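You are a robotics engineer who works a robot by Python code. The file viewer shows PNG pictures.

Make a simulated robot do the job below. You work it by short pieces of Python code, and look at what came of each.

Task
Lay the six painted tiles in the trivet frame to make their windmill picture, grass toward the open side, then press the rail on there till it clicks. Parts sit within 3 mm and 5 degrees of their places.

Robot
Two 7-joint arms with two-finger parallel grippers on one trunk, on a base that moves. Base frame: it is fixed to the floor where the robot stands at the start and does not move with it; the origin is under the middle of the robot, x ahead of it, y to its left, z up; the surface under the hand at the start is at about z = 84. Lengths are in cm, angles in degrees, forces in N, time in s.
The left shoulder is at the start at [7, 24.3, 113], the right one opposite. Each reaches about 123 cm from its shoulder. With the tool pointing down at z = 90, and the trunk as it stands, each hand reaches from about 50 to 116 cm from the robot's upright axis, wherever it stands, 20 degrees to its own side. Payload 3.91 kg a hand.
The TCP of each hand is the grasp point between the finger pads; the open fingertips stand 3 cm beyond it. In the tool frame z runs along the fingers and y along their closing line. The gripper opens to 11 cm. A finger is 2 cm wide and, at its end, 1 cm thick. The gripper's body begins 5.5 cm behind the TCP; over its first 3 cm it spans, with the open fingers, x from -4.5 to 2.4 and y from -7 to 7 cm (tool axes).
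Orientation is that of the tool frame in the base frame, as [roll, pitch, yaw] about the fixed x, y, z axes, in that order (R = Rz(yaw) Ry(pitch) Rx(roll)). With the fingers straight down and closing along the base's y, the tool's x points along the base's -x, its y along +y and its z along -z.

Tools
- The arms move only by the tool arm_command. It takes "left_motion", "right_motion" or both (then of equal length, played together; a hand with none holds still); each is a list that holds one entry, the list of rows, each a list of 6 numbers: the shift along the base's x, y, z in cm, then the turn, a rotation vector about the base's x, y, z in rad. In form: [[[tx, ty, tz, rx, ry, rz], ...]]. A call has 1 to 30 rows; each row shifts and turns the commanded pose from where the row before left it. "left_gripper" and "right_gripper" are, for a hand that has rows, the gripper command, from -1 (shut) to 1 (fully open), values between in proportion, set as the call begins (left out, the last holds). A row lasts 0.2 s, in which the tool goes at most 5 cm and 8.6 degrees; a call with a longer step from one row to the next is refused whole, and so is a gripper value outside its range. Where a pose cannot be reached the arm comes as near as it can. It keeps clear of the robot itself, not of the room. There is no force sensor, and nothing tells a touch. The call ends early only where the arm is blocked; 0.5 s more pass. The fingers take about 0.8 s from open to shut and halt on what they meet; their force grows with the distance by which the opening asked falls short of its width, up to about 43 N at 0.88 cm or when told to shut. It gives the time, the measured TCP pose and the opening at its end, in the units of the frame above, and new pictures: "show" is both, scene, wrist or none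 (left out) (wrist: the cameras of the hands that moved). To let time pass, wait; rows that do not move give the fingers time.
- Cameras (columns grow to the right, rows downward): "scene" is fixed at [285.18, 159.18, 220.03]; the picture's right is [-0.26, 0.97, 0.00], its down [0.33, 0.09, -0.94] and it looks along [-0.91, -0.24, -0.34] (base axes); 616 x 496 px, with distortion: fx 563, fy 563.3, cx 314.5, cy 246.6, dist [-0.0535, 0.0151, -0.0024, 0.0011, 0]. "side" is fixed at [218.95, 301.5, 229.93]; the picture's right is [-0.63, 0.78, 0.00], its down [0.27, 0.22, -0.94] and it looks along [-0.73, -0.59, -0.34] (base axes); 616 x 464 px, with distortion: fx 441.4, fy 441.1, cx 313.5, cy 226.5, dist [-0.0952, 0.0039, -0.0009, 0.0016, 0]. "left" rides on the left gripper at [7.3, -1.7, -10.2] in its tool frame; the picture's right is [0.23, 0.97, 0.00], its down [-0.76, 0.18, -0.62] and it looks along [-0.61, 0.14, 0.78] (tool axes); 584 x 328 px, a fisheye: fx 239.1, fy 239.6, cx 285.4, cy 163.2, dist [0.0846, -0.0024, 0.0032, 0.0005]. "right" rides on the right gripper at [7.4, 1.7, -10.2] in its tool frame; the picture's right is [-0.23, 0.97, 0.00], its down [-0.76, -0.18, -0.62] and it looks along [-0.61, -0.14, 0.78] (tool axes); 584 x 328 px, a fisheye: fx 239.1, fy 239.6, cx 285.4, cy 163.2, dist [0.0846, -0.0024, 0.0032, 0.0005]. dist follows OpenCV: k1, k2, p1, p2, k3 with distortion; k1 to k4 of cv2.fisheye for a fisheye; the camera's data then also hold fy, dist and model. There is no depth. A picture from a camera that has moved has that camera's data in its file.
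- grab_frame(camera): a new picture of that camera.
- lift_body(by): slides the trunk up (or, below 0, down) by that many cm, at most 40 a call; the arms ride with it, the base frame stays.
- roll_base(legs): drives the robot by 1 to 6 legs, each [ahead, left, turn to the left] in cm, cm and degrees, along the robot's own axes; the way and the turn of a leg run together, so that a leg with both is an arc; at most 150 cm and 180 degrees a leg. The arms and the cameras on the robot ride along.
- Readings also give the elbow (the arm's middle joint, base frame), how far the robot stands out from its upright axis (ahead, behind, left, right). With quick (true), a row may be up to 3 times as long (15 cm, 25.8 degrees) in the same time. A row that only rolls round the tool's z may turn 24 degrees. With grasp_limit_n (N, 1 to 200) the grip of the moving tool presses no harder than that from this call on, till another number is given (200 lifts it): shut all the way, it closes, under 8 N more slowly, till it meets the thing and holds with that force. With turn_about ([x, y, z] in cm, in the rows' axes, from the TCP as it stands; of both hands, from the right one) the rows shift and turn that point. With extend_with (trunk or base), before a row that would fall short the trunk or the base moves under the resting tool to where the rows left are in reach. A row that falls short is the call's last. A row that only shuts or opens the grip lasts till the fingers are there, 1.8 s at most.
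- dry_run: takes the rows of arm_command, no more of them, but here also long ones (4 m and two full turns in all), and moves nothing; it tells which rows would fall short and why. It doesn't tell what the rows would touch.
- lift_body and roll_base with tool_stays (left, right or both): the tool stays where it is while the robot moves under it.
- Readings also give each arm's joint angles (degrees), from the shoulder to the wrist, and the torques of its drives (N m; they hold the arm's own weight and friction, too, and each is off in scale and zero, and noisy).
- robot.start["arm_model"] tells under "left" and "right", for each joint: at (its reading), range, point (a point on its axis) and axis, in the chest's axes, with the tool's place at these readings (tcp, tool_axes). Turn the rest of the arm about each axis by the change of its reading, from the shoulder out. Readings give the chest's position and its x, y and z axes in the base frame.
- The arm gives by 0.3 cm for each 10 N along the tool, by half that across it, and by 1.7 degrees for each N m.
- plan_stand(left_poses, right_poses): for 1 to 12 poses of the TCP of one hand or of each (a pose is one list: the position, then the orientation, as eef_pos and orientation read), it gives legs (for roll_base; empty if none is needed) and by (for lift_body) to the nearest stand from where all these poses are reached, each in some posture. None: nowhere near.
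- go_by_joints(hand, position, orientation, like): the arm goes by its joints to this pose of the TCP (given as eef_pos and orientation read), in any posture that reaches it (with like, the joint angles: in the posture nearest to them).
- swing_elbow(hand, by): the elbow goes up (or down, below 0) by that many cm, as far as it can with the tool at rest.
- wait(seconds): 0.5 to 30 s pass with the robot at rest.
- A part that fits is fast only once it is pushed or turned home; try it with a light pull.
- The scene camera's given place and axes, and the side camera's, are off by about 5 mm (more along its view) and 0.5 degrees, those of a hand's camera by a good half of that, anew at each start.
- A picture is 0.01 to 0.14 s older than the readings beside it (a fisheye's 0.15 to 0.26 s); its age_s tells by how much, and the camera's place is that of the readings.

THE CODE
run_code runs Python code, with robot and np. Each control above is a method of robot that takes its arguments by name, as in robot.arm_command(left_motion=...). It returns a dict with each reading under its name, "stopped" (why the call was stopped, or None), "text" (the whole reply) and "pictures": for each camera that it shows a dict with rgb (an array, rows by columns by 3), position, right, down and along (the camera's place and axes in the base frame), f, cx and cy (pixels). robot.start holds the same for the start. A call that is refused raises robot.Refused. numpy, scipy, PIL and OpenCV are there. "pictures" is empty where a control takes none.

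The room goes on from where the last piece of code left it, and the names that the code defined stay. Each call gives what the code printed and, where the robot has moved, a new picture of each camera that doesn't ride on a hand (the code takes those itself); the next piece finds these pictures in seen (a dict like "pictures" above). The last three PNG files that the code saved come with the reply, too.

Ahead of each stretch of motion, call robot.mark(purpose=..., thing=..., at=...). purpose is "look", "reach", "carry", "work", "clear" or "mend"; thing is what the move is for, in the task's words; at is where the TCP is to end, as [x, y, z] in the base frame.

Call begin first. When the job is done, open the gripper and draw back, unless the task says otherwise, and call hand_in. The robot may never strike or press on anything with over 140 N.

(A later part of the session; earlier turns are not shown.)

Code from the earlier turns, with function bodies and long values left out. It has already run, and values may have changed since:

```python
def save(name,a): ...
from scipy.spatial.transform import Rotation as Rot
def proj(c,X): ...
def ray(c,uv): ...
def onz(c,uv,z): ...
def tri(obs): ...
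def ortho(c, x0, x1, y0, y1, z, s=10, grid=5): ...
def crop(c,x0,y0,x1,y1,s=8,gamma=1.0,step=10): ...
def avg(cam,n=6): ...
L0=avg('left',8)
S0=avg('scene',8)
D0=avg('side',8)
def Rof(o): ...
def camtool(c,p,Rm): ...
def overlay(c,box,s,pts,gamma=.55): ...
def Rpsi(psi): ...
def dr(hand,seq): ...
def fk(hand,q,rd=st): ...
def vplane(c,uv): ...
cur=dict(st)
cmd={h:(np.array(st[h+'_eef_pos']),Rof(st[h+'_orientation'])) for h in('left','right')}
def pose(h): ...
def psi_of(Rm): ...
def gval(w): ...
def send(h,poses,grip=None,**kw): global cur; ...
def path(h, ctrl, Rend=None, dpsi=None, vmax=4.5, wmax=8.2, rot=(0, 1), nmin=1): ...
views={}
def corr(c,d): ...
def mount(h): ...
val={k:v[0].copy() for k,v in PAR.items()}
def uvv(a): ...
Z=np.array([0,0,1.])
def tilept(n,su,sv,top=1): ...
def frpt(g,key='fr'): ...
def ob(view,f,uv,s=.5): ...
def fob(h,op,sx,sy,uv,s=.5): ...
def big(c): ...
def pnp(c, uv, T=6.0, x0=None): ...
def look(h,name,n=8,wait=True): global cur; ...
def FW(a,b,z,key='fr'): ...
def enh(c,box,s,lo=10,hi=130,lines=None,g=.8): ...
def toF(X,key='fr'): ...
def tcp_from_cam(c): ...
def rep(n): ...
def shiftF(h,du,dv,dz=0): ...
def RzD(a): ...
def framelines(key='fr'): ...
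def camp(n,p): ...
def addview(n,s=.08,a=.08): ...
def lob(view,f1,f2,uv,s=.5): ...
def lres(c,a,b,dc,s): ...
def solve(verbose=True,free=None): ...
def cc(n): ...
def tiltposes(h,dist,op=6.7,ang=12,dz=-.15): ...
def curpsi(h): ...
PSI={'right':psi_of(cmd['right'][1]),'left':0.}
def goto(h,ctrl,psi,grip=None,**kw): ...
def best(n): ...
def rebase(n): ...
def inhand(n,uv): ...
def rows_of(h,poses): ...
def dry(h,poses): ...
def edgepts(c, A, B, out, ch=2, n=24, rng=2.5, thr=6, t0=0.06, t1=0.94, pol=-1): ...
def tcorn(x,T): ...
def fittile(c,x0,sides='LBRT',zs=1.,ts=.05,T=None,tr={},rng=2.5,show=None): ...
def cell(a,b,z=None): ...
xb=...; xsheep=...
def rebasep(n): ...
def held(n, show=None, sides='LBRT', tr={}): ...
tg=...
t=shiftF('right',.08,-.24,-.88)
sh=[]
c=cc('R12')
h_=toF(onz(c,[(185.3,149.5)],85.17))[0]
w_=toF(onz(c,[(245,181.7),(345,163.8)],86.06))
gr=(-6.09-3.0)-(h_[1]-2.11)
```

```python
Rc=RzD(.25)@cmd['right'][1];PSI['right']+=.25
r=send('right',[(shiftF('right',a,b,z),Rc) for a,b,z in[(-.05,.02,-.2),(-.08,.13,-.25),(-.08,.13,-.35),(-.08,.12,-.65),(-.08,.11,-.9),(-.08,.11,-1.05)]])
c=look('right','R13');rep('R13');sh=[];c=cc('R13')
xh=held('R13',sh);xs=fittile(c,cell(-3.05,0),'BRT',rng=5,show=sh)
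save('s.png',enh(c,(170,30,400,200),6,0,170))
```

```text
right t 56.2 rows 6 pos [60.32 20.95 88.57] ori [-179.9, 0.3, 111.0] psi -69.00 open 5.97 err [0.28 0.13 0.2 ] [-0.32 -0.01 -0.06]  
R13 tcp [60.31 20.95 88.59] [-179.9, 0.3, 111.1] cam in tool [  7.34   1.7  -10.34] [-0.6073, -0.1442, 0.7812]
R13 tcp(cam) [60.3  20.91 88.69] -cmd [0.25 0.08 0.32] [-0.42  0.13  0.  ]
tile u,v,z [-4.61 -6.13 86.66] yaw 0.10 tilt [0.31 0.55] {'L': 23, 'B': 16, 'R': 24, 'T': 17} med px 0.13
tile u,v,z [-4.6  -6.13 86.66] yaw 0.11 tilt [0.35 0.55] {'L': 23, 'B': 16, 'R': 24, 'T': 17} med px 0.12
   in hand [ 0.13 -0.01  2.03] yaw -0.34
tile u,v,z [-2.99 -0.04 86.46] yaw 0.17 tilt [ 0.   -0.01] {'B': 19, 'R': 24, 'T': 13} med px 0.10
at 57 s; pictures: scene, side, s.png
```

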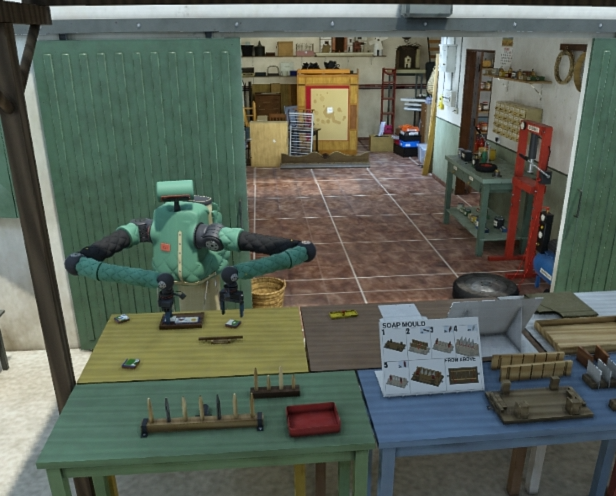

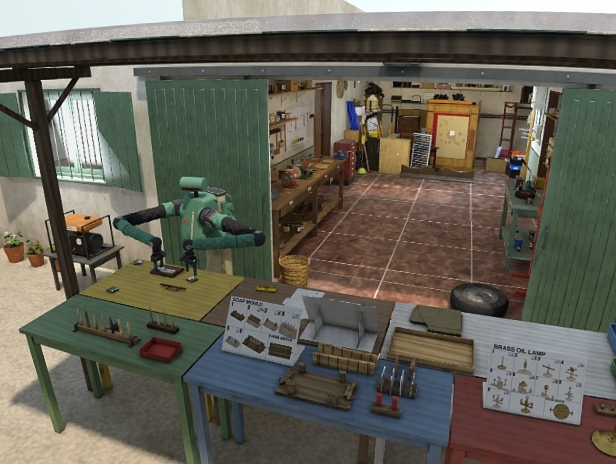

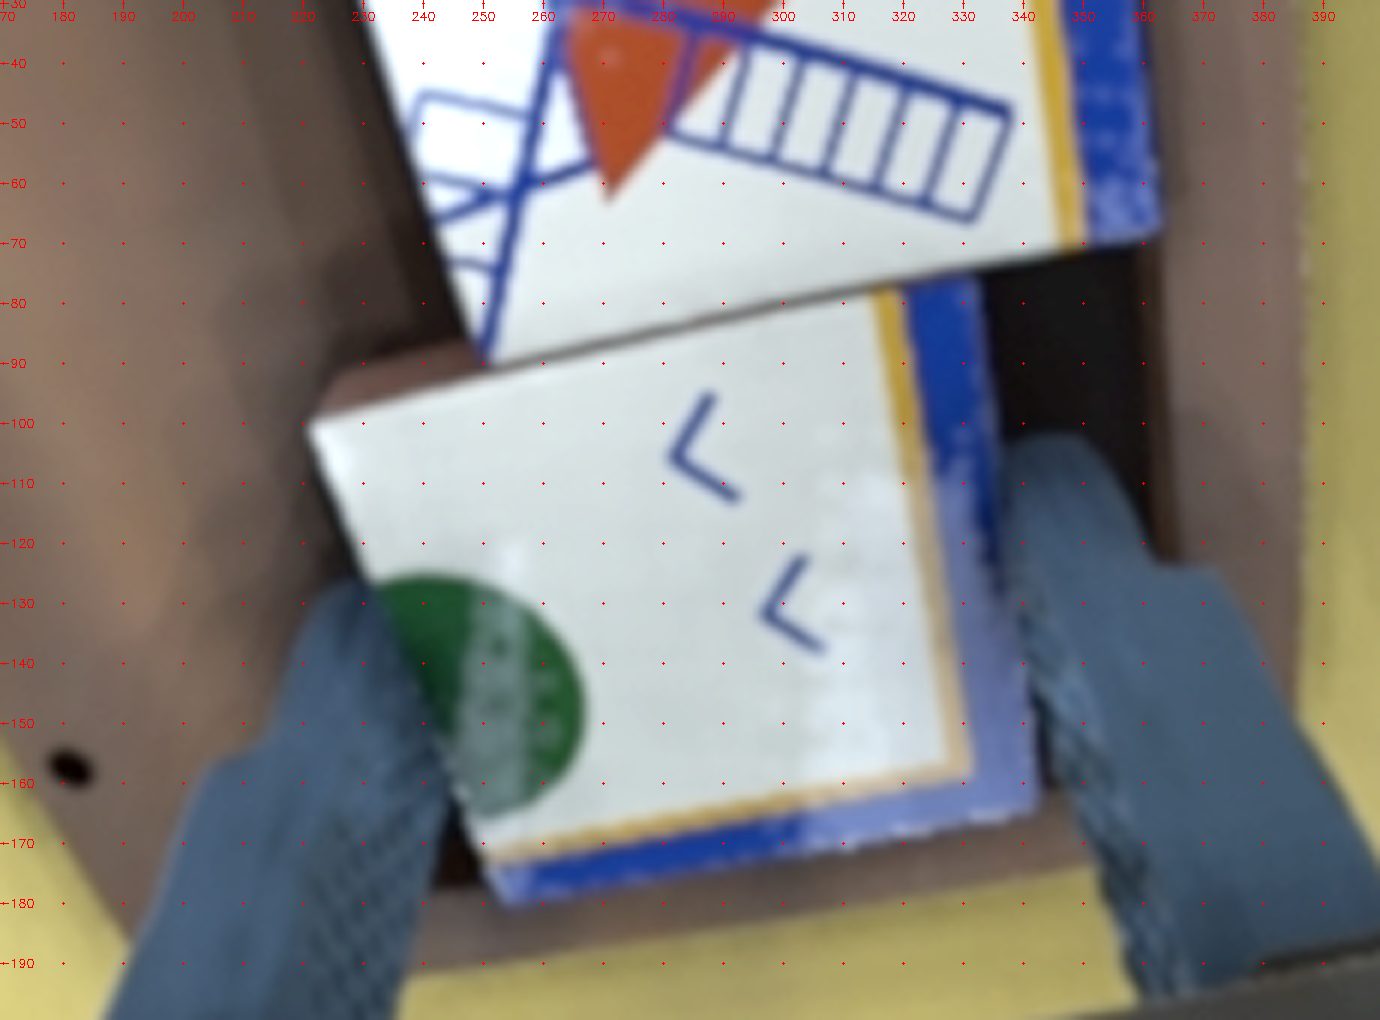

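```python
r=send('right',[(shiftF('right',0,0,-.12),cmd['right'][1])])
r=send('right',[cmd['right']],gval(6.7))
robot.mark(purpose='work',thing='birds tile',at=list(map(float,FW(-3.7,-6.05,89.0))))
r=send('right',tiltposes('right',2.2,6.74,dz=.08))
c=look('right','R14');rep('R14');c=cc('R14');sh=[]
xh=fittile(c,cell(-3,-6.1),rng=5,show=sh)
xs=fittile(c,cell(-3,0),'BT',rng=5,show=sh)
save('l.png',enh(c,(130,0,400,210),5,0,170));save('r.png',enh(c,(130,0,400,210),5,10,200,sh+framelines()))
```

```text
right t 57.3 rows 1 pos [60.22 20.97 88.3 ] ori [-179.9, 0.3, 111.0] psi -69.00 open 5.97 err [0.18 0.15 0.05] [-0.32 -0.01 -0.06]  
right t 58.7 rows 1 pos [60.18 20.93 88.31] ori [179.8, 0.5, 111.1] psi -68.90 open 6.71 err [0.14 0.11 0.06] [-0.39 -0.37  0.04]  
right t 60.8 rows 9 pos [61.56 21.52 89.17] ori [168.0, 0.1, 111.0] psi -69.00 open 6.7 err [0.11 0.17 0.2 ] [-0.01 -0.   -0.05]  
R14 tcp [61.57 21.51 89.16] [168.1, 0.0, 110.9] cam in tool [  7.43   1.67 -10.24] [-0.6078, -0.1413, 0.7815]
R14 tcp(cam) [61.54 21.54 89.15] -cmd [0.09 0.19 0.19] [-0.01  0.09 -0.16]
tile u,v,z [-2.85 -6.01 86.37] yaw 0.12 tilt [ 1.13 -0.  ] {'L': 24, 'B': 13, 'R': 24, 'T': 24} med px 0.10
tile u,v,z [-2.98  0.   86.35] yaw 0.36 tilt [-0. -0.] {'B': 22, 'T': 15} med px 0.08
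at 61 s; pictures: scene, side, l.png, r.png
```

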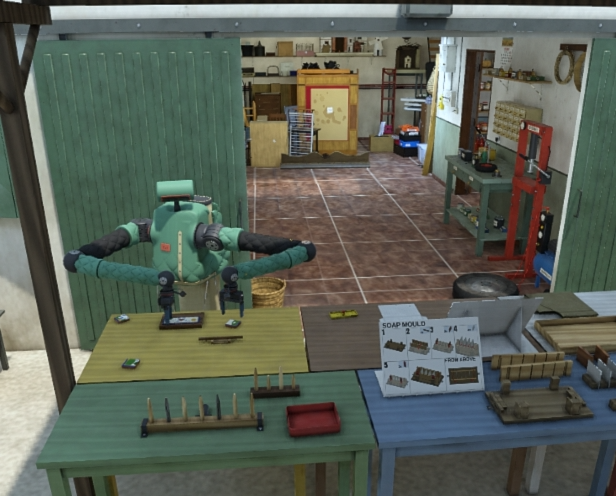

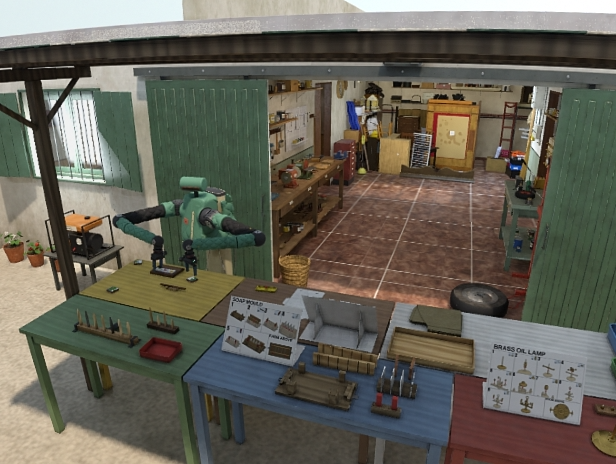

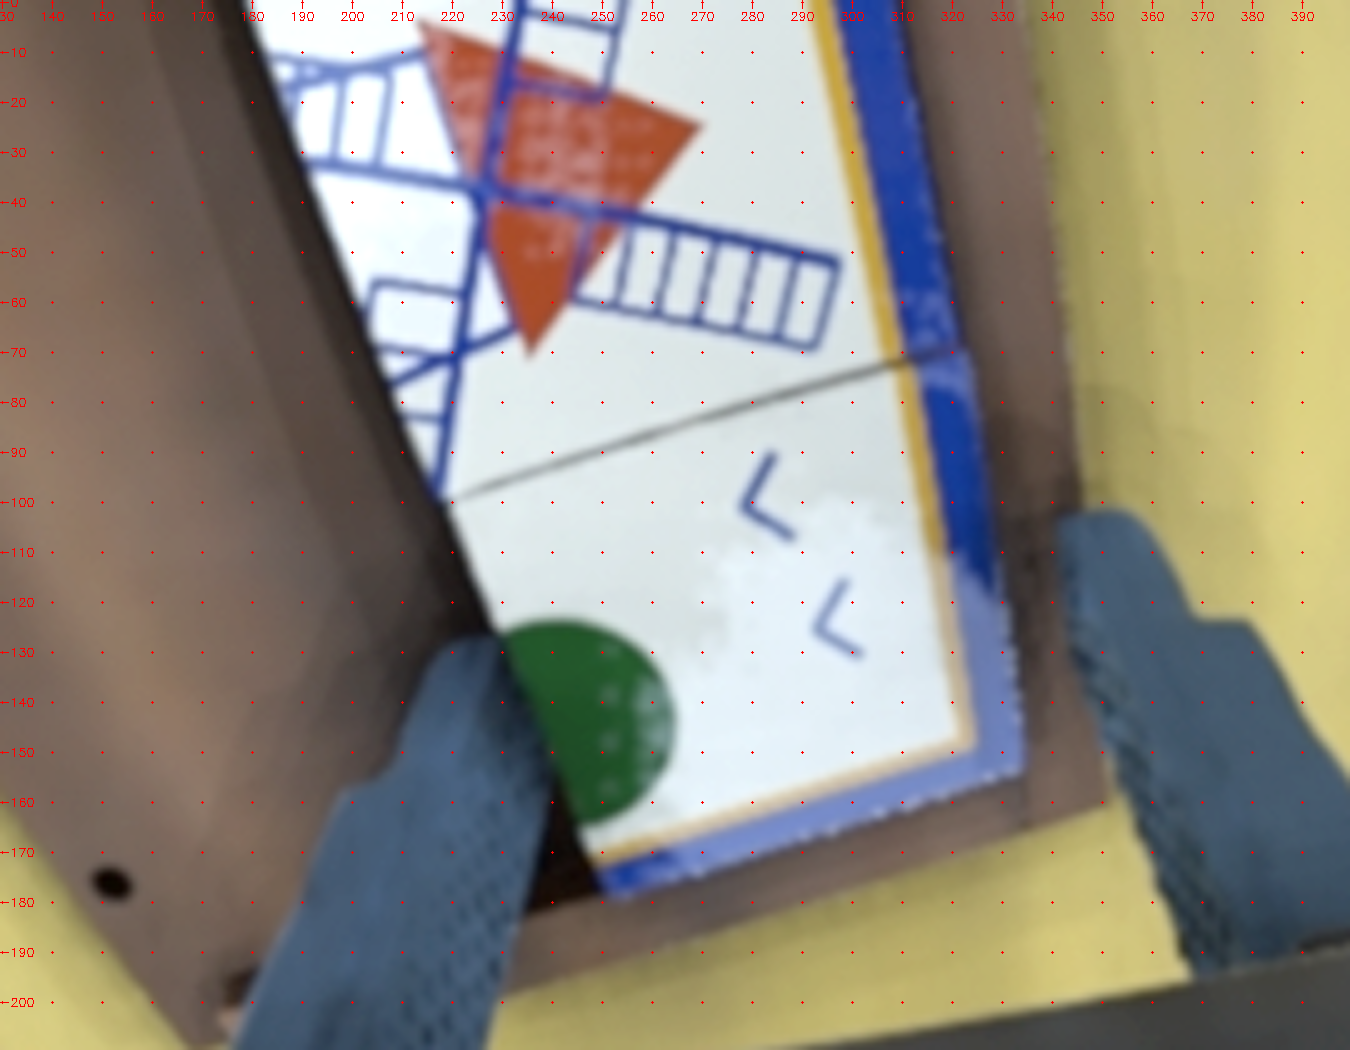

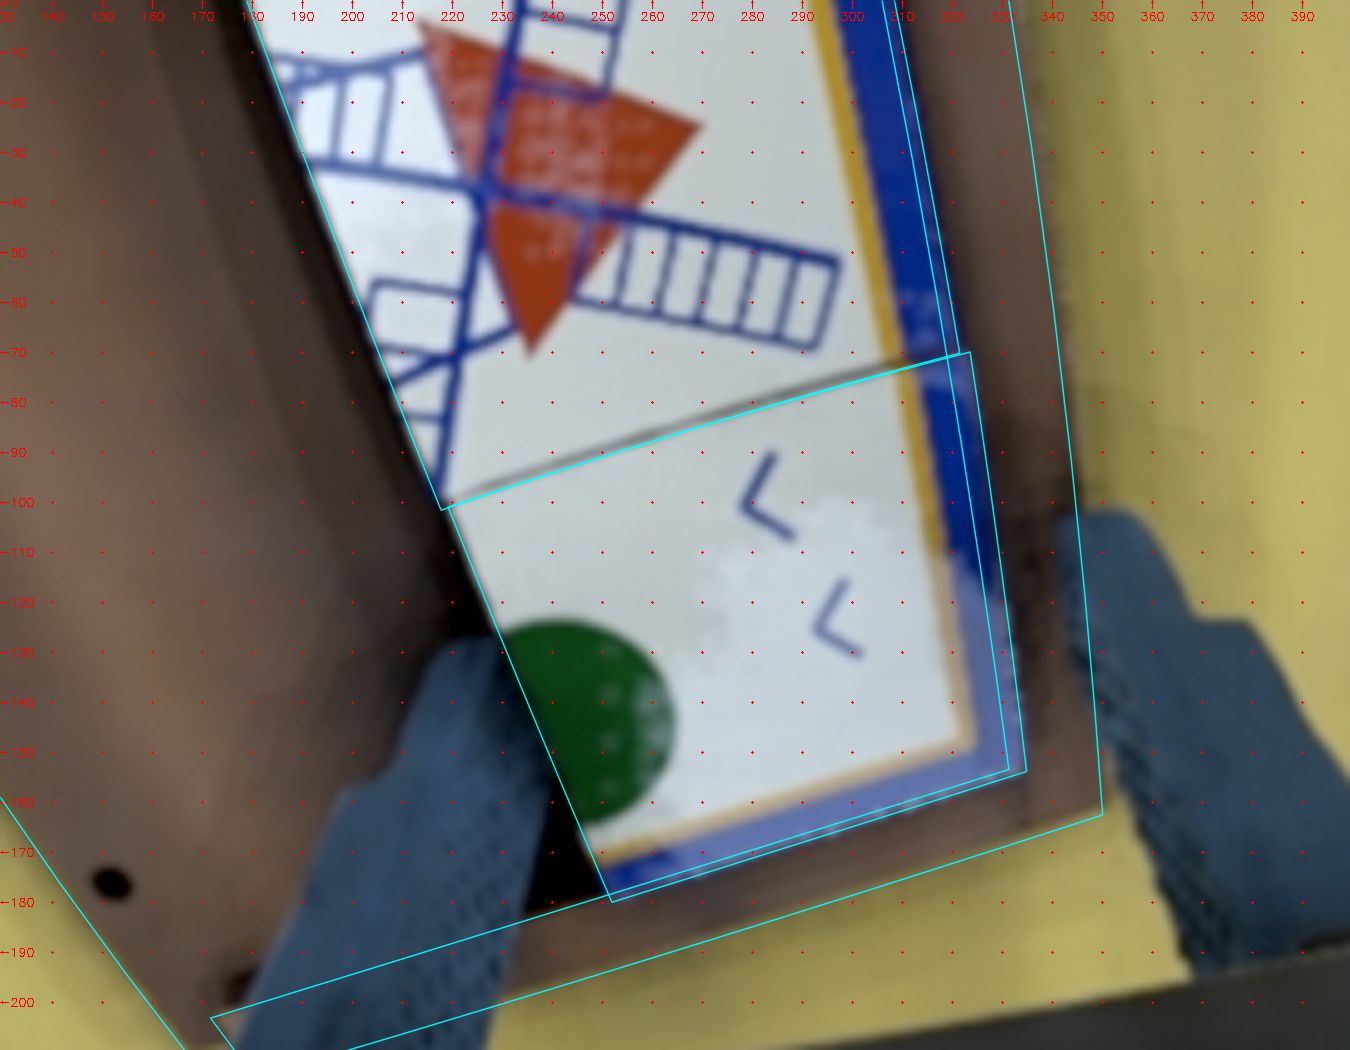

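```python
s=val['door'];u,v=uvv(val['fr'][2])
tg=np.r_[s[:2],92.5];psi=s[2]-90
ps=path('right',[cmd['right'][0]-1.0*u+9*Z,tg+6*Z,tg],Rpsi(psi),psi-PSI['right'],rot=(.13,.97))
d=dry('right',ps);print(len(ps),d)
if 'every row' in d:
    robot.mark(purpose='reach',thing='door tile',at=[float(s[0]),float(s[1]),87.3])
    r=send('right',ps,gval(9.0));PSI['right']=psi;print(r['right_joint angles'],r['right_elbow'])
    c=look('right','R15');rep('R15');sh=[]
    xd=fittile(cc('R15'),np.r_[s[:2],85.13,0,0,s[2]],rng=5,show=sh,zs=.2);print(xd)
    save('r.png',enh(cc('R15'),(100,0,584,240),3,0,255,sh,1))
    c=look('left','L7',wait=False);sh=[]
    xsheep=fittile(cc('L7'),xsheep,rng=4,show=sh,zs=.2);print(xsheep)
```

```text
18 every row is in reach
right t 65.5 rows 18 pos [63.53 -4.94 92.38] ori [179.9, 0.1, -122.5] psi 57.50 open 9.04 err [ 0.12  0.09 -0.12] [0.14 0.03 0.04]  
[92.4, 37.3, -93.7, 119.5, -89.7, 86.8, -155.4] [52.15, -54.15, 114.19]
R15 tcp [63.53 -4.95 92.36] [179.9, 0.1, -122.5] cam in tool [  7.18   1.82 -10.5 ] [-0.606, -0.142, 0.7826]
R15 tcp(cam) [63.52 -4.74 92.6 ] -cmd [0.11 0.29 0.1 ] [ 0.12  0.08 -0.04]
tile u,v,z [-10.7  -31.45  85.21] yaw 126.28 tilt [0.01 0.  ] {'L': 13, 'B': 24, 'R': 10, 'T': 24} med px 0.10
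[ 63.45  -4.85  85.21   0.01   0.   146.89]
L7 tcp [53.14 52.85 92.55] [-179.9, -0.1, -3.0] cam in tool [  7.35  -1.52 -10.14] [-0.6084, 0.1414, 0.7809]
tile u,v,z [-0.22 25.97 85.1 ] yaw -114.34 tilt [-0.02  0.  ] {'L': 23, 'B': 24, 'R': 24, 'T': 24} med px 0.11
[ 53.04  52.59  85.1   -0.02   0.   -93.73]
at 66 s; pictures: scene, side, r.png
```

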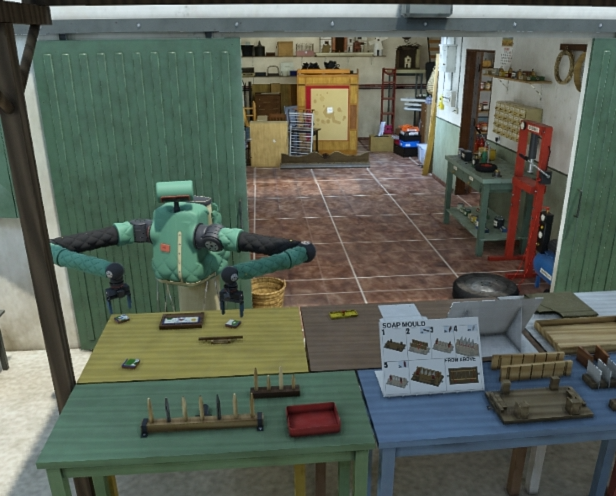

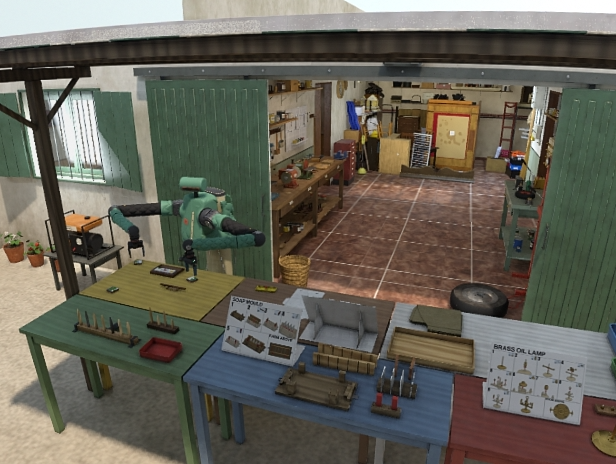

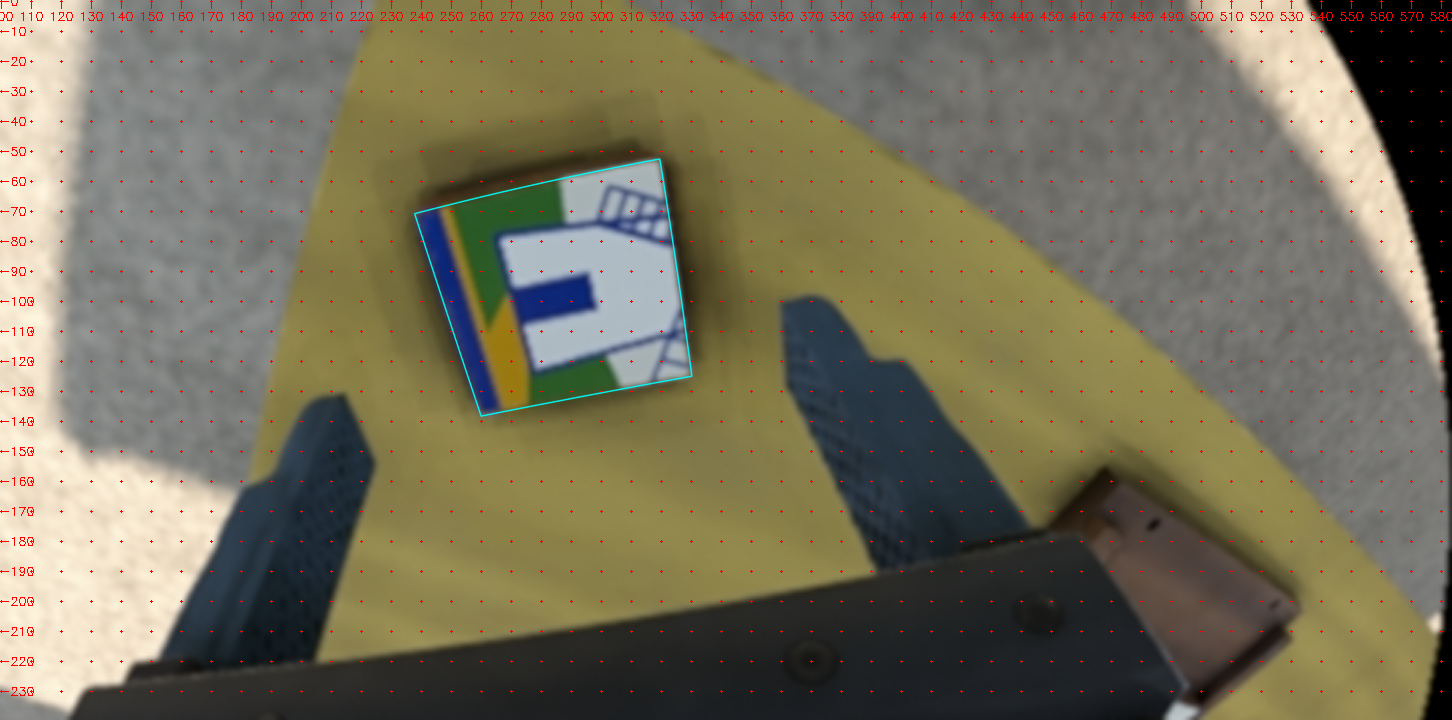

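```python
rebasep('L7')
tg=np.r_[xsheep[:2],87.33]
robot.mark(purpose='reach',thing='sheep tile',at=list(map(float,tg)))
r=goto('left',[tg+3*Z,tg],xsheep[5]-90,vmax=2.0,rot=(0,.6))
r=send('left',[cmd['left']],-1,grasp_limit_n=20)
c=look('left','L8',wait=False);rep('L8')
sh=[];x=held('L8',sh)
if 5.8<cur['left_opening']<6.1:
    psi=val['fr'][2]-90;tg=FW(-10.9,5.8,90.2)
    ps=path('left',[cmd['left'][0]+8*Z,tg+6*Z,tg],Rpsi(psi),psi-PSI['left'],rot=(.08,.92))
    d=dry('left',ps);print(len(ps),d)
    if 'every row' in d:
        robot.mark(purpose='carry',thing='sheep tile',at=list(map(float,FW(-10.8,6.08,88.55))))
        r=send('left',ps);PSI['left']=psi
        c=look('left','L9');rep('L9');sh=[];c=cc('L9')
        xh=held('L9',sh)
        save('r.png',enh(c,(190,0,460,210),5,10,200,sh+framelines()));save('s.png',enh(c,(190,0,460,210),5,0,130))
```

```text
rebase [0.12 0.02 0.06]
left t 67.6 rows 5 pos [53.06 52.51 87.28] ori [180.0, 0.0, -3.5] psi 176.50 open 9.05 err [ 0.02 -0.08 -0.05] [-0.    0.    0.23]  
left t 70.1 rows 1 pos [53.06 52.64 87.47] ori [-179.7, 0.0, -3.8] psi 176.20 open 5.93 err [0.02 0.05 0.14] [ 0.3  -0.02 -0.07]  
L8 tcp [53.06 52.64 87.47] [-179.7, 0.0, -3.8] cam in tool [  7.41  -1.51 -10.03] [-0.6097, 0.1417, 0.7799]
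L8 tcp(cam) [53.08 52.46 87.37] -cmd [ 0.04 -0.13  0.04] [ 0.22  0.13 -0.18]
tile u,v,z [-0.27 25.73 85.09] yaw -114.84 tilt [-0.53  0.71] {'L': 23, 'B': 14, 'R': 24, 'T': 24} med px 0.11
tile u,v,z [-0.27 25.73 85.09] yaw -114.86 tilt [-0.53  0.75] {'L': 23, 'B': 14, 'R': 24, 'T': 24} med px 0.10
   in hand [0.01 0.12 2.29] yaw -0.34
17 every row is in reach
left t 74.0 rows 17 pos [50.05 30.   90.19] ori [-179.4, -0.2, 110.9] psi -69.10 open 5.92 err [-0.1   0.05 -0.01] [-0.03  0.63  0.29]  
L9 tcp [50.05 29.98 90.18] [-179.4, -0.2, 110.8] cam in tool [  7.2   -1.79 -10.16] [-0.6074, 0.1404, 0.7819]
L9 tcp(cam) [49.99 29.82 90.18] -cmd [-0.16 -0.13 -0.02] [-0.02  0.66  0.12]
tile u,v,z [-11.04   5.77  87.95] yaw 0.11 tilt [-0.14  0.65] {'L': 24, 'B': 16, 'R': 24, 'T': 24} med px 0.17
tile u,v,z [-11.04   5.77  87.95] yaw 0.10 tilt [-0.16  0.69] {'L': 24, 'B': 17, 'R': 24, 'T': 24} med px 0.15
   in hand [0.03 0.08 2.24] yaw -0.03
at 74 s; pictures: scene, side, r.png, s.png
```

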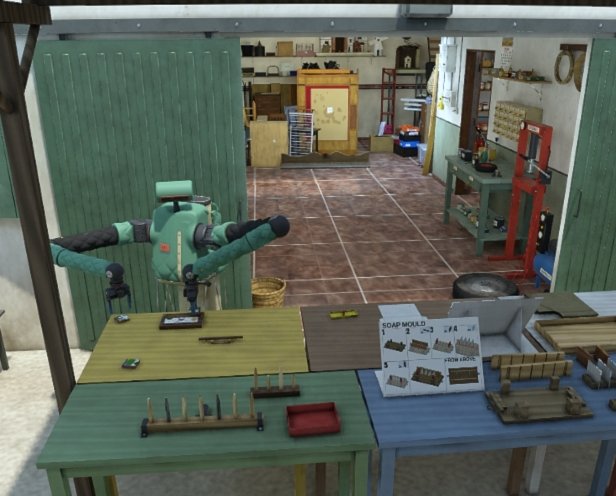

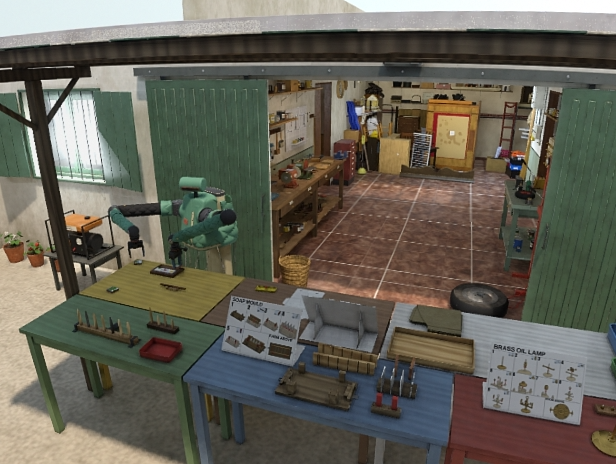

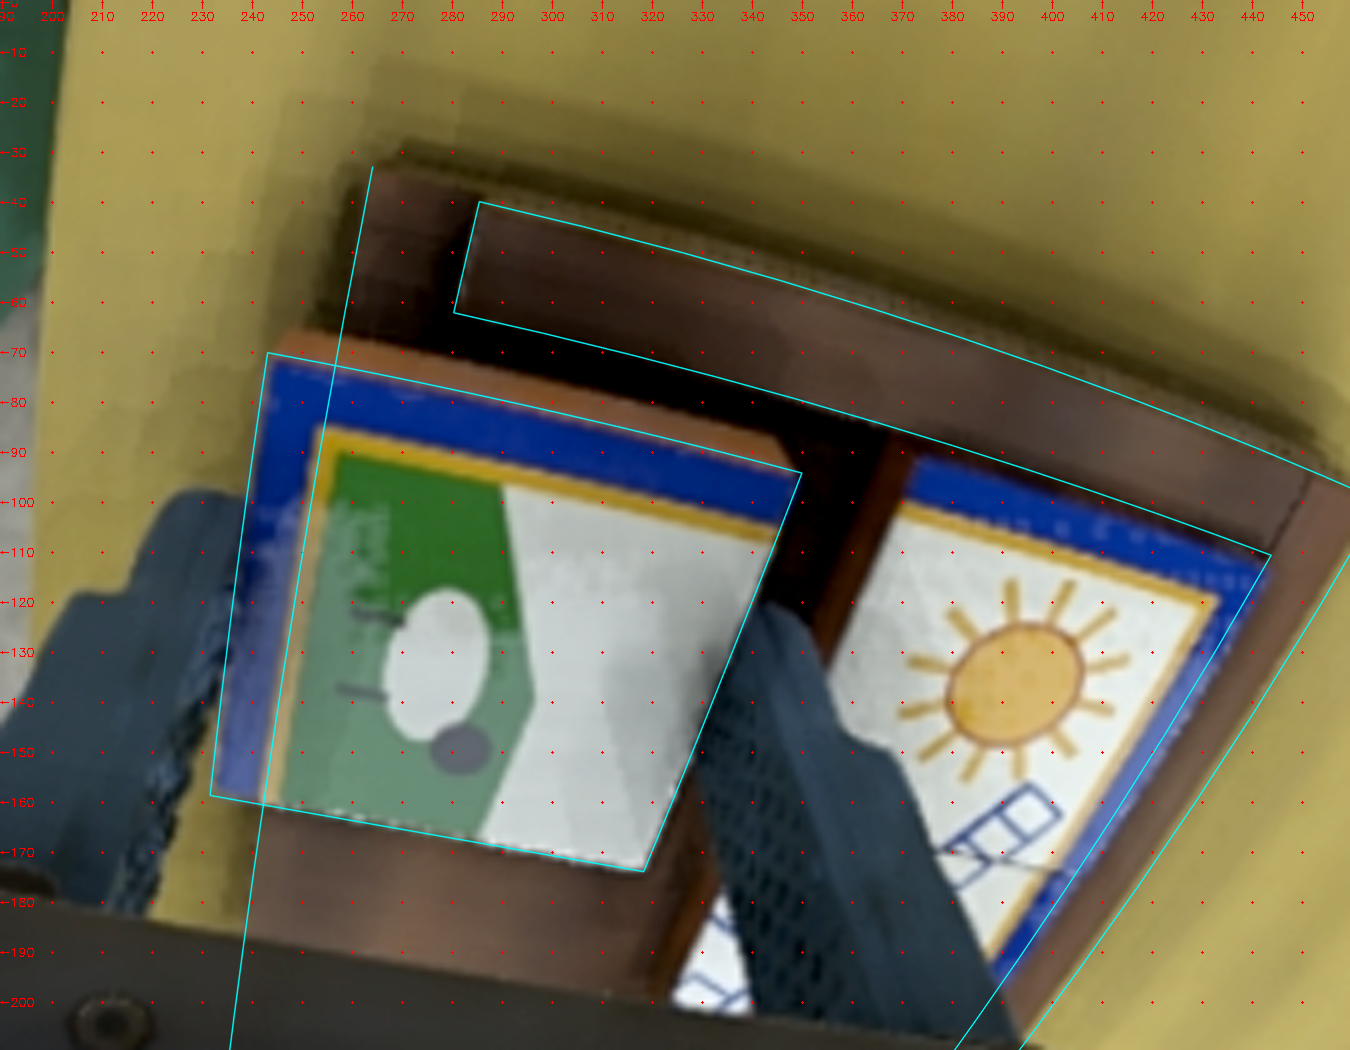

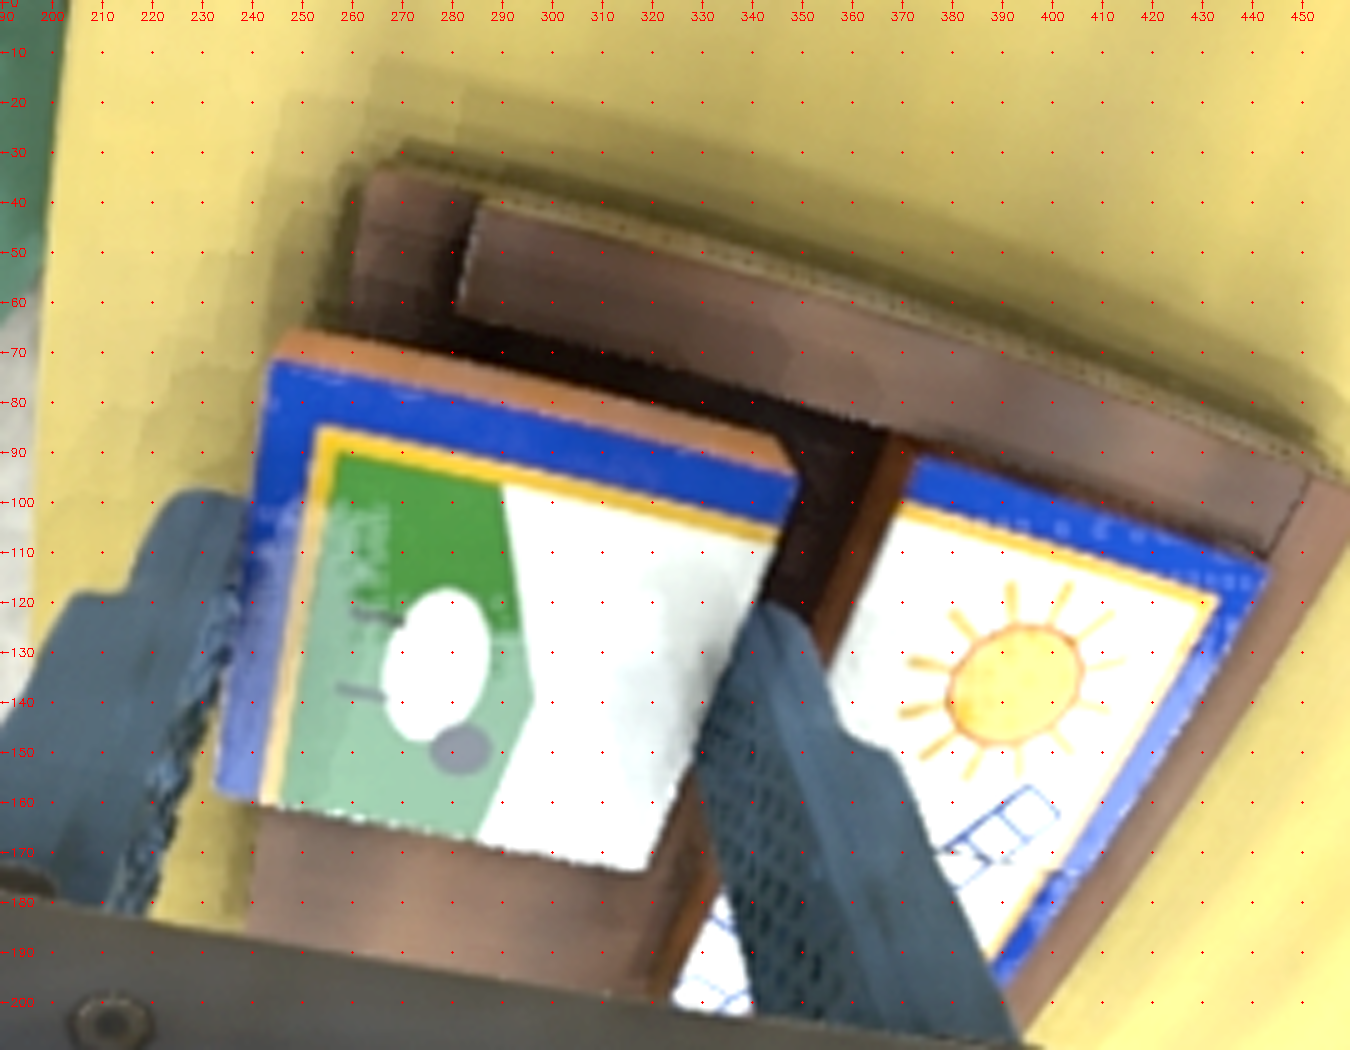

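```python
Rc=Rot.from_euler('y',-.45,degrees=True).as_matrix()@cmd['left'][1]
r=send('left',[(shiftF('left',a,b,z),Rc) for a,b,z in[(.12,.12,-.3),(.17,.18,-.8),(.17,.2,-1.25),(.17,.34,-1.45),(.17,.35,-1.6)]])
c=look('left','L10');rep('L10');sh=[];c=cc('L10')
xh=held('L10',sh);xs=fittile(c,cell(-3.05,6.05),'LBT',rng=4,show=sh,tr={'B':(.03,.5)})
save('r.png',enh(c,(220,20,470,200),5,10,200,sh+framelines()));save('s.png',enh(c,(220,20,470,200),5,0,130))
```

```text
left t 75.7 rows 5 pos [50.04 30.32 88.87] ori [179.7, 0.2, 110.6] psi -69.40 open 5.92 err [-0.14 -0.02  0.27] [-0.08  0.1  -0.01]  
L10 tcp [50.05 30.32 88.82] [179.7, 0.2, 110.6] cam in tool [  7.18  -1.56 -10.01] [-0.6056, 0.1397, 0.7834]
L10 tcp(cam) [50.18 30.25 88.67] -cmd [ 0.   -0.09  0.07] [-0.01  0.25 -0.02]
tile u,v,z [-10.65   6.03  86.37] yaw -0.21 tilt [-0.27 -0.37] {'L': 24, 'B': 20, 'R': 24, 'T': 24} med px 0.11
tile u,v,z [-10.65   6.03  86.36] yaw -0.21 tilt [-0.25 -0.36] {'L': 24, 'B': 20, 'R': 24, 'T': 24} med px 0.13
   in hand [-0.03  0.1   2.3 ] yaw -0.19
tile u,v,z [-2.8   5.91 86.19] yaw 0.50 tilt [ 0. -0.] {'L': 24, 'B': 24, 'T': 24} med px 0.09
at 76 s; pictures: scene, side, r.png, s.png
```

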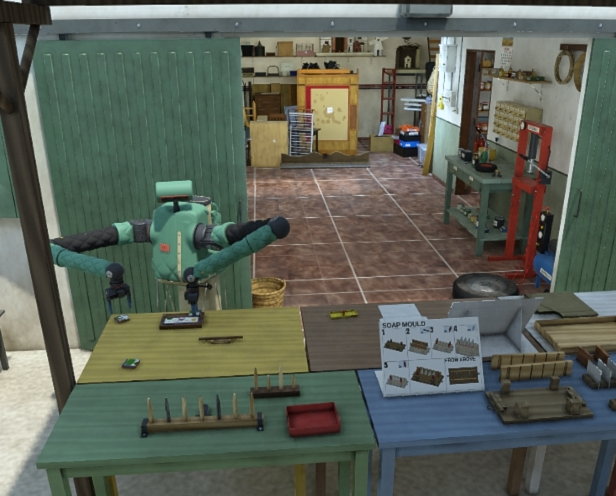

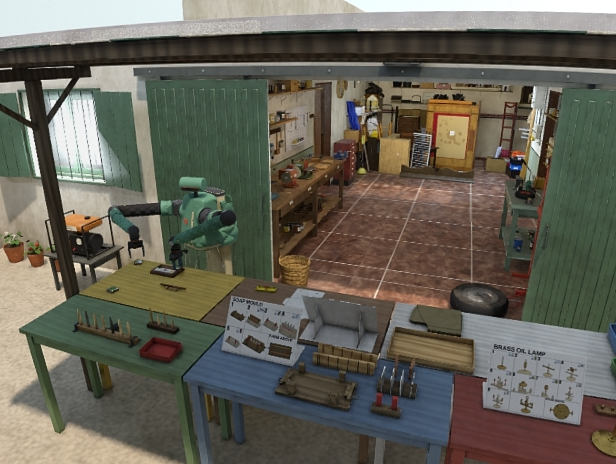

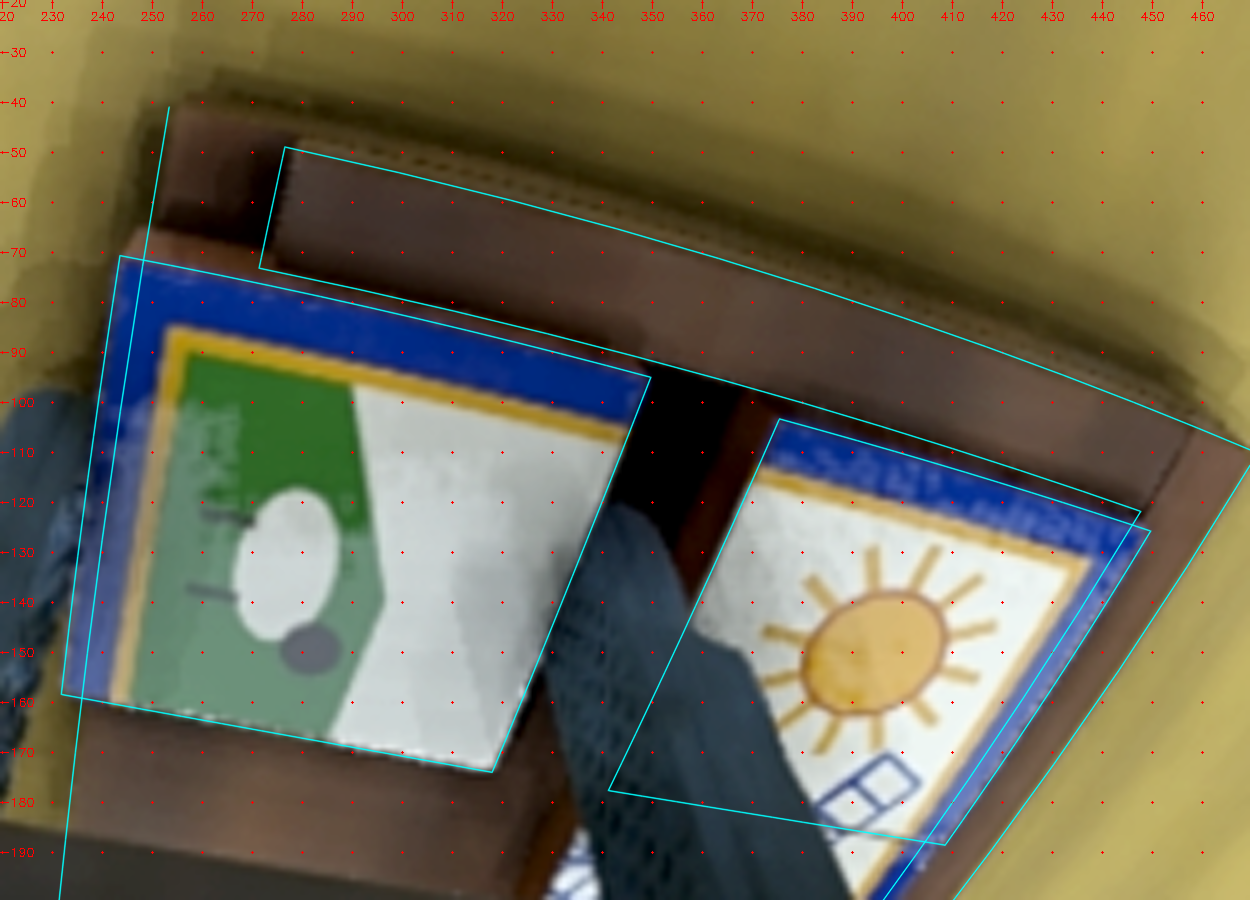

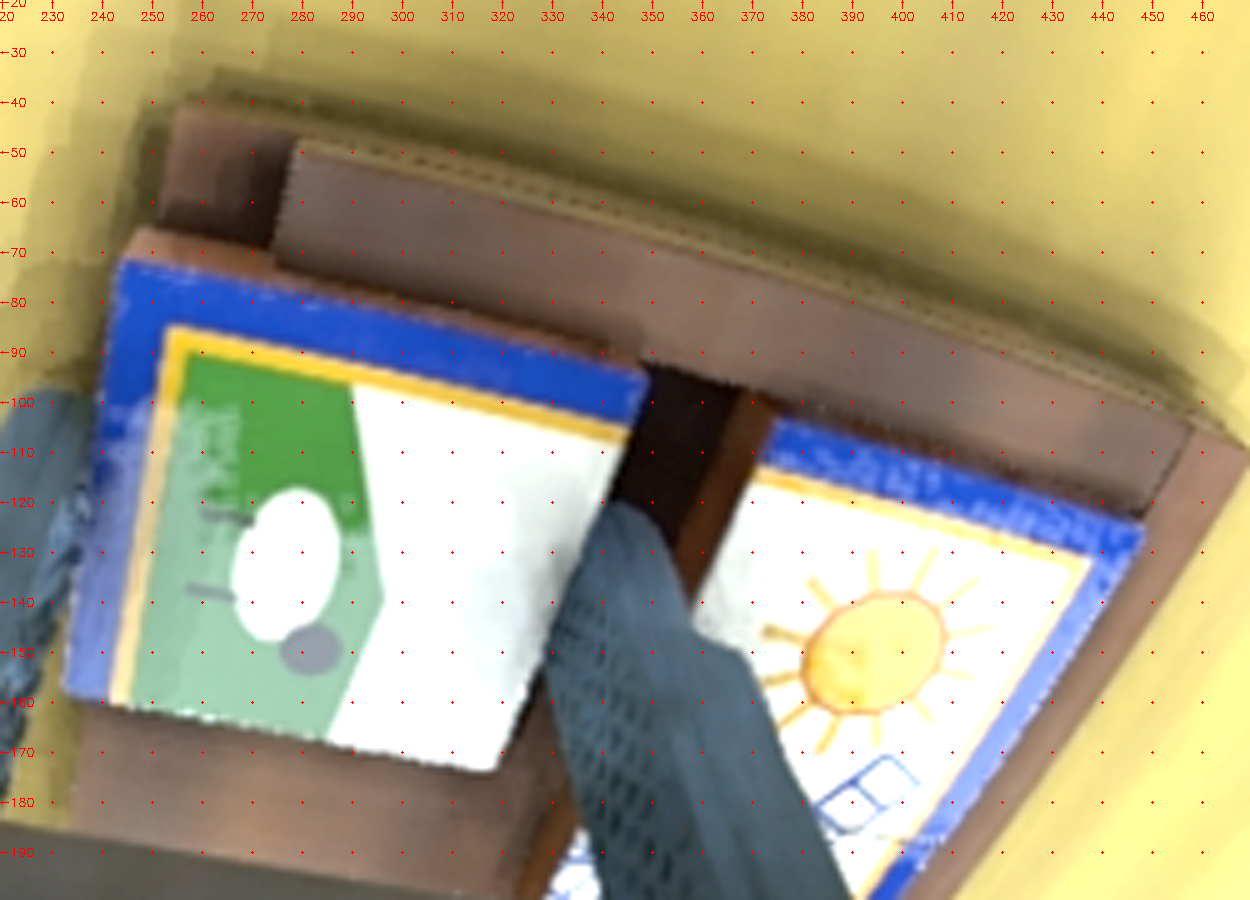

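```python
r=send('left',[(shiftF('left',0,.05,-.15),RzD(.3)@cmd['left'][1])]);PSI['left']+=.3
r=send('left',[cmd['left']],gval(6.7))
robot.mark(purpose='work',thing='sheep tile',at=list(map(float,FW(-9.7,6.1,89.1))))
r=send('left',tiltposes('left',2.3,6.74,dz=.05))
c=look('left','L11');rep('L11');c=cc('L11');sh=[]
xh=fittile(c,cell(-8.95,6.05),'LBR',rng=5,show=sh,zs=.1)
save('l.png',enh(c,(200,20,450,200),5,0,170));save('r.png',enh(c,(200,20,450,200),5,10,200,sh+framelines()))
```

```text
left t 76.6 rows 1 pos [50.13 30.37 88.66] ori [179.7, 0.3, 110.6] psi -69.40 open 5.92 err [-0.04 -0.02  0.21] [-0.18  0.06 -0.31]  
left t 77.4 rows 1 pos [50.25 30.45 88.61] ori [179.8, 0.3, 111.2] psi -68.80 open 6.73 err [0.08 0.06 0.16] [-0.21  0.16  0.29]  
left t 79.3 rows 9 pos [51.51 30.98 89.15] ori [168.4, 0.2, 111.0] psi -69.00 open 6.75 err [-0.15  0.03  0.02] [-0.28  0.77  0.12]  
L11 tcp [51.52 30.99 89.14] [168.5, 0.2, 111.0] cam in tool [  7.32  -1.88 -10.1 ] [-0.6055, 0.1449, 0.7825]
L11 tcp(cam) [51.4  30.96 89.06] -cmd [-0.26  0.01 -0.07] [-0.24  0.79  0.33]
tile u,v,z [-9.03  6.17 86.19] yaw 0.17 tilt [0. 0.] {'L': 24, 'B': 19, 'R': 24} med px 0.11
at 80 s; pictures: scene, side, l.png, r.png
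```

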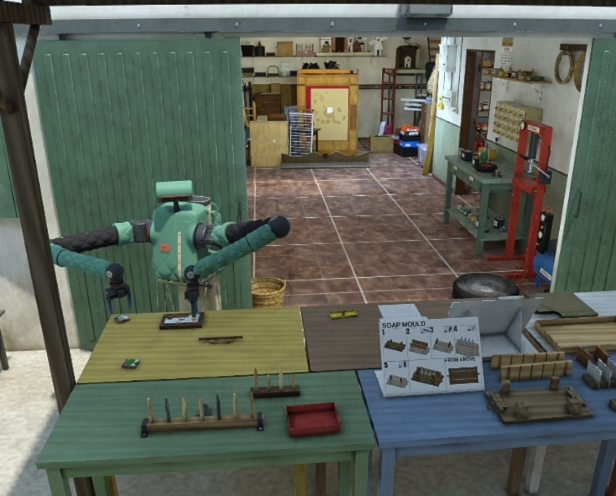

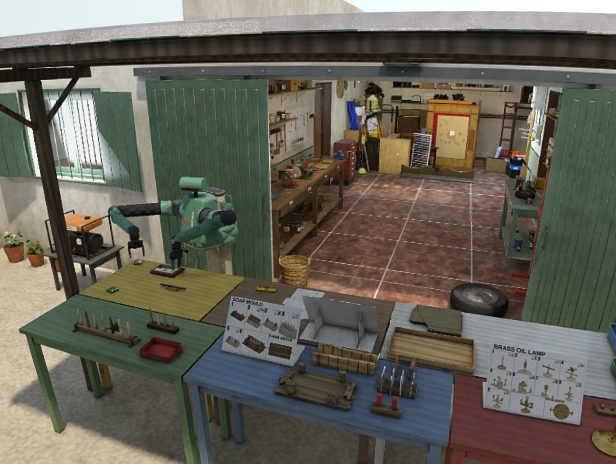

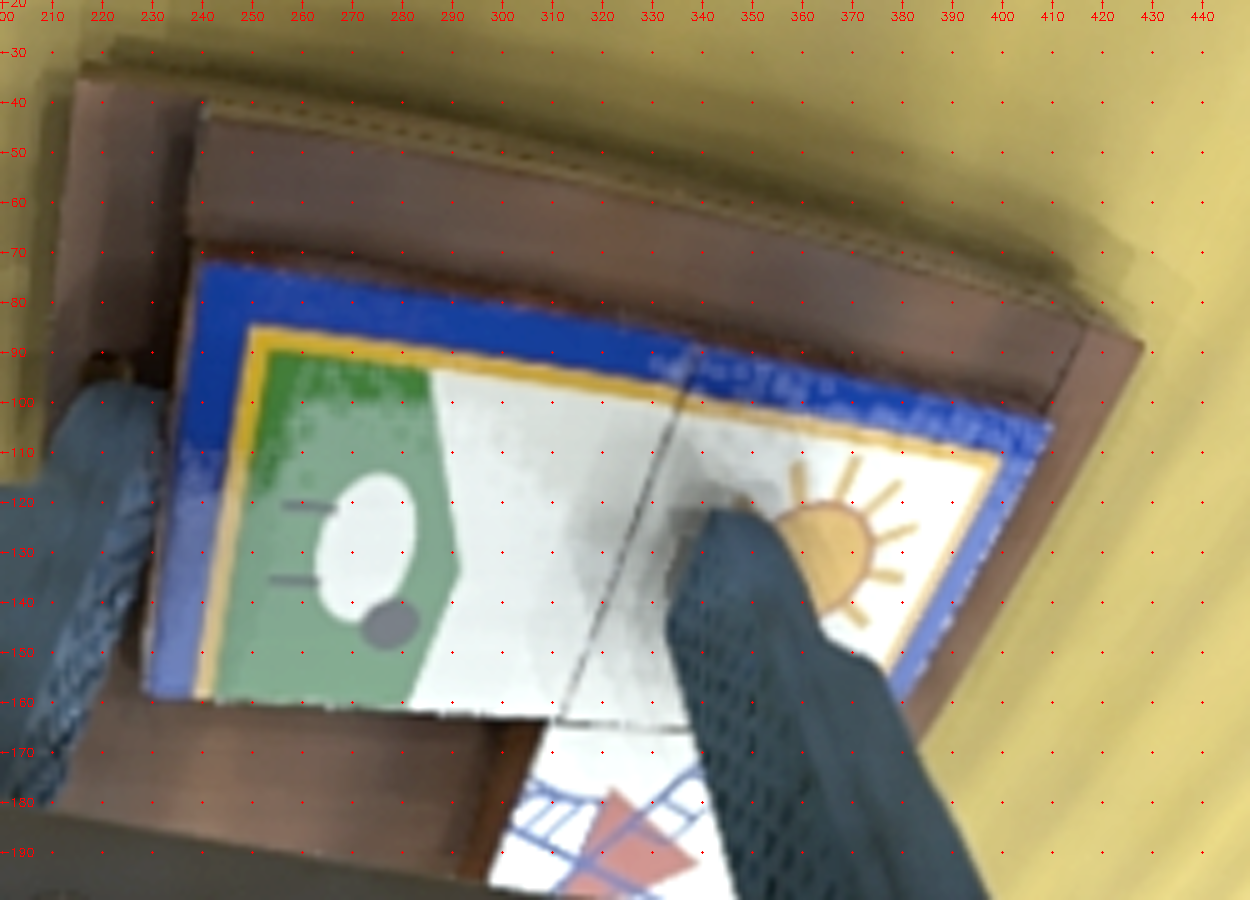

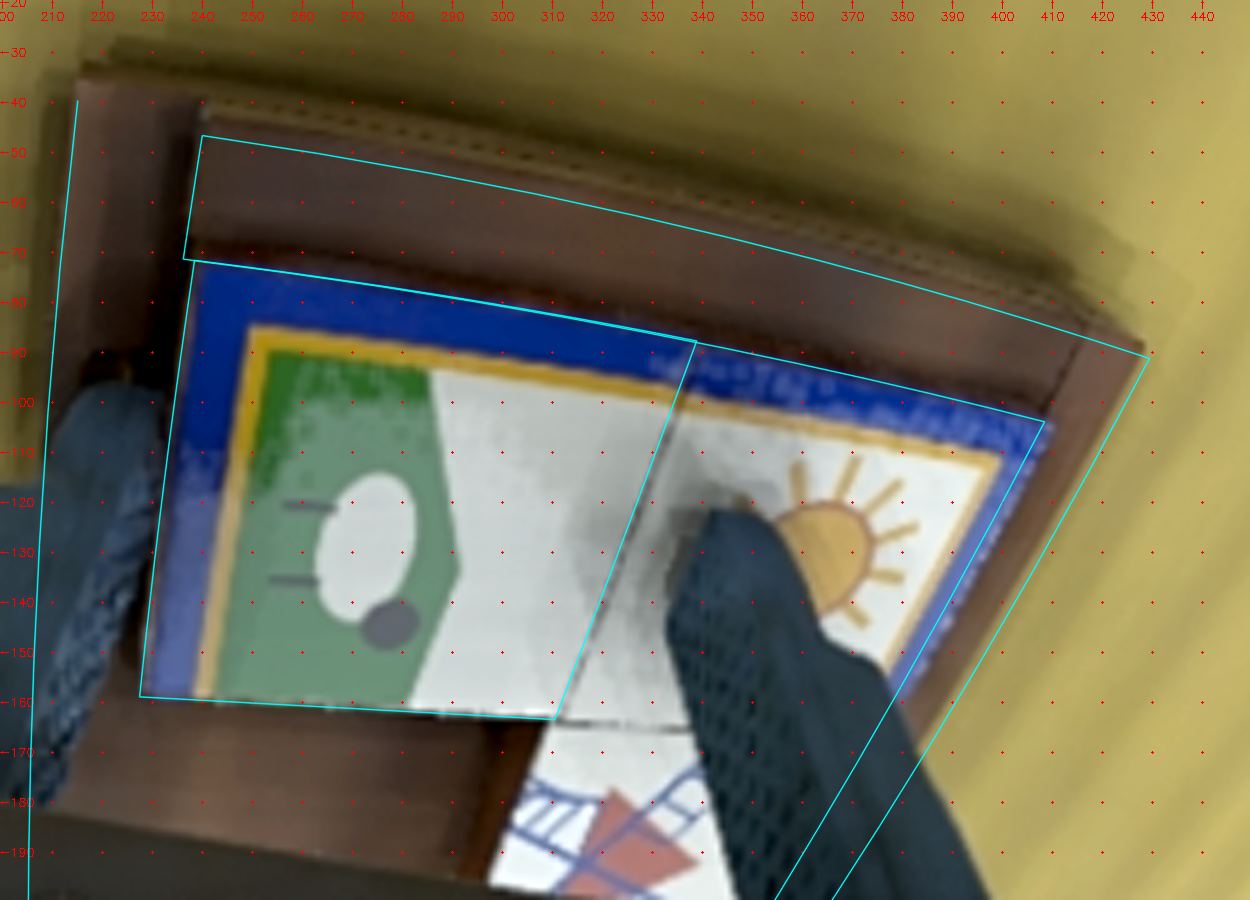

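```python
save('l.png',np.hstack([enh(views['L1'],(20,0,100,95),8,0,150),enh(views['R9'],(445,140,540,235),8,0,170)]))
save('r.png',enh(L0,(180,140,300,182),11,0,170))
save('s.png',np.vstack([enh(S0,(190,328,250,350),20,0,170),enh(D0,(150,276,210,298),20,0,170)]))
```

```text
at 80 s; pictures: l.png, r.png, s.png
```

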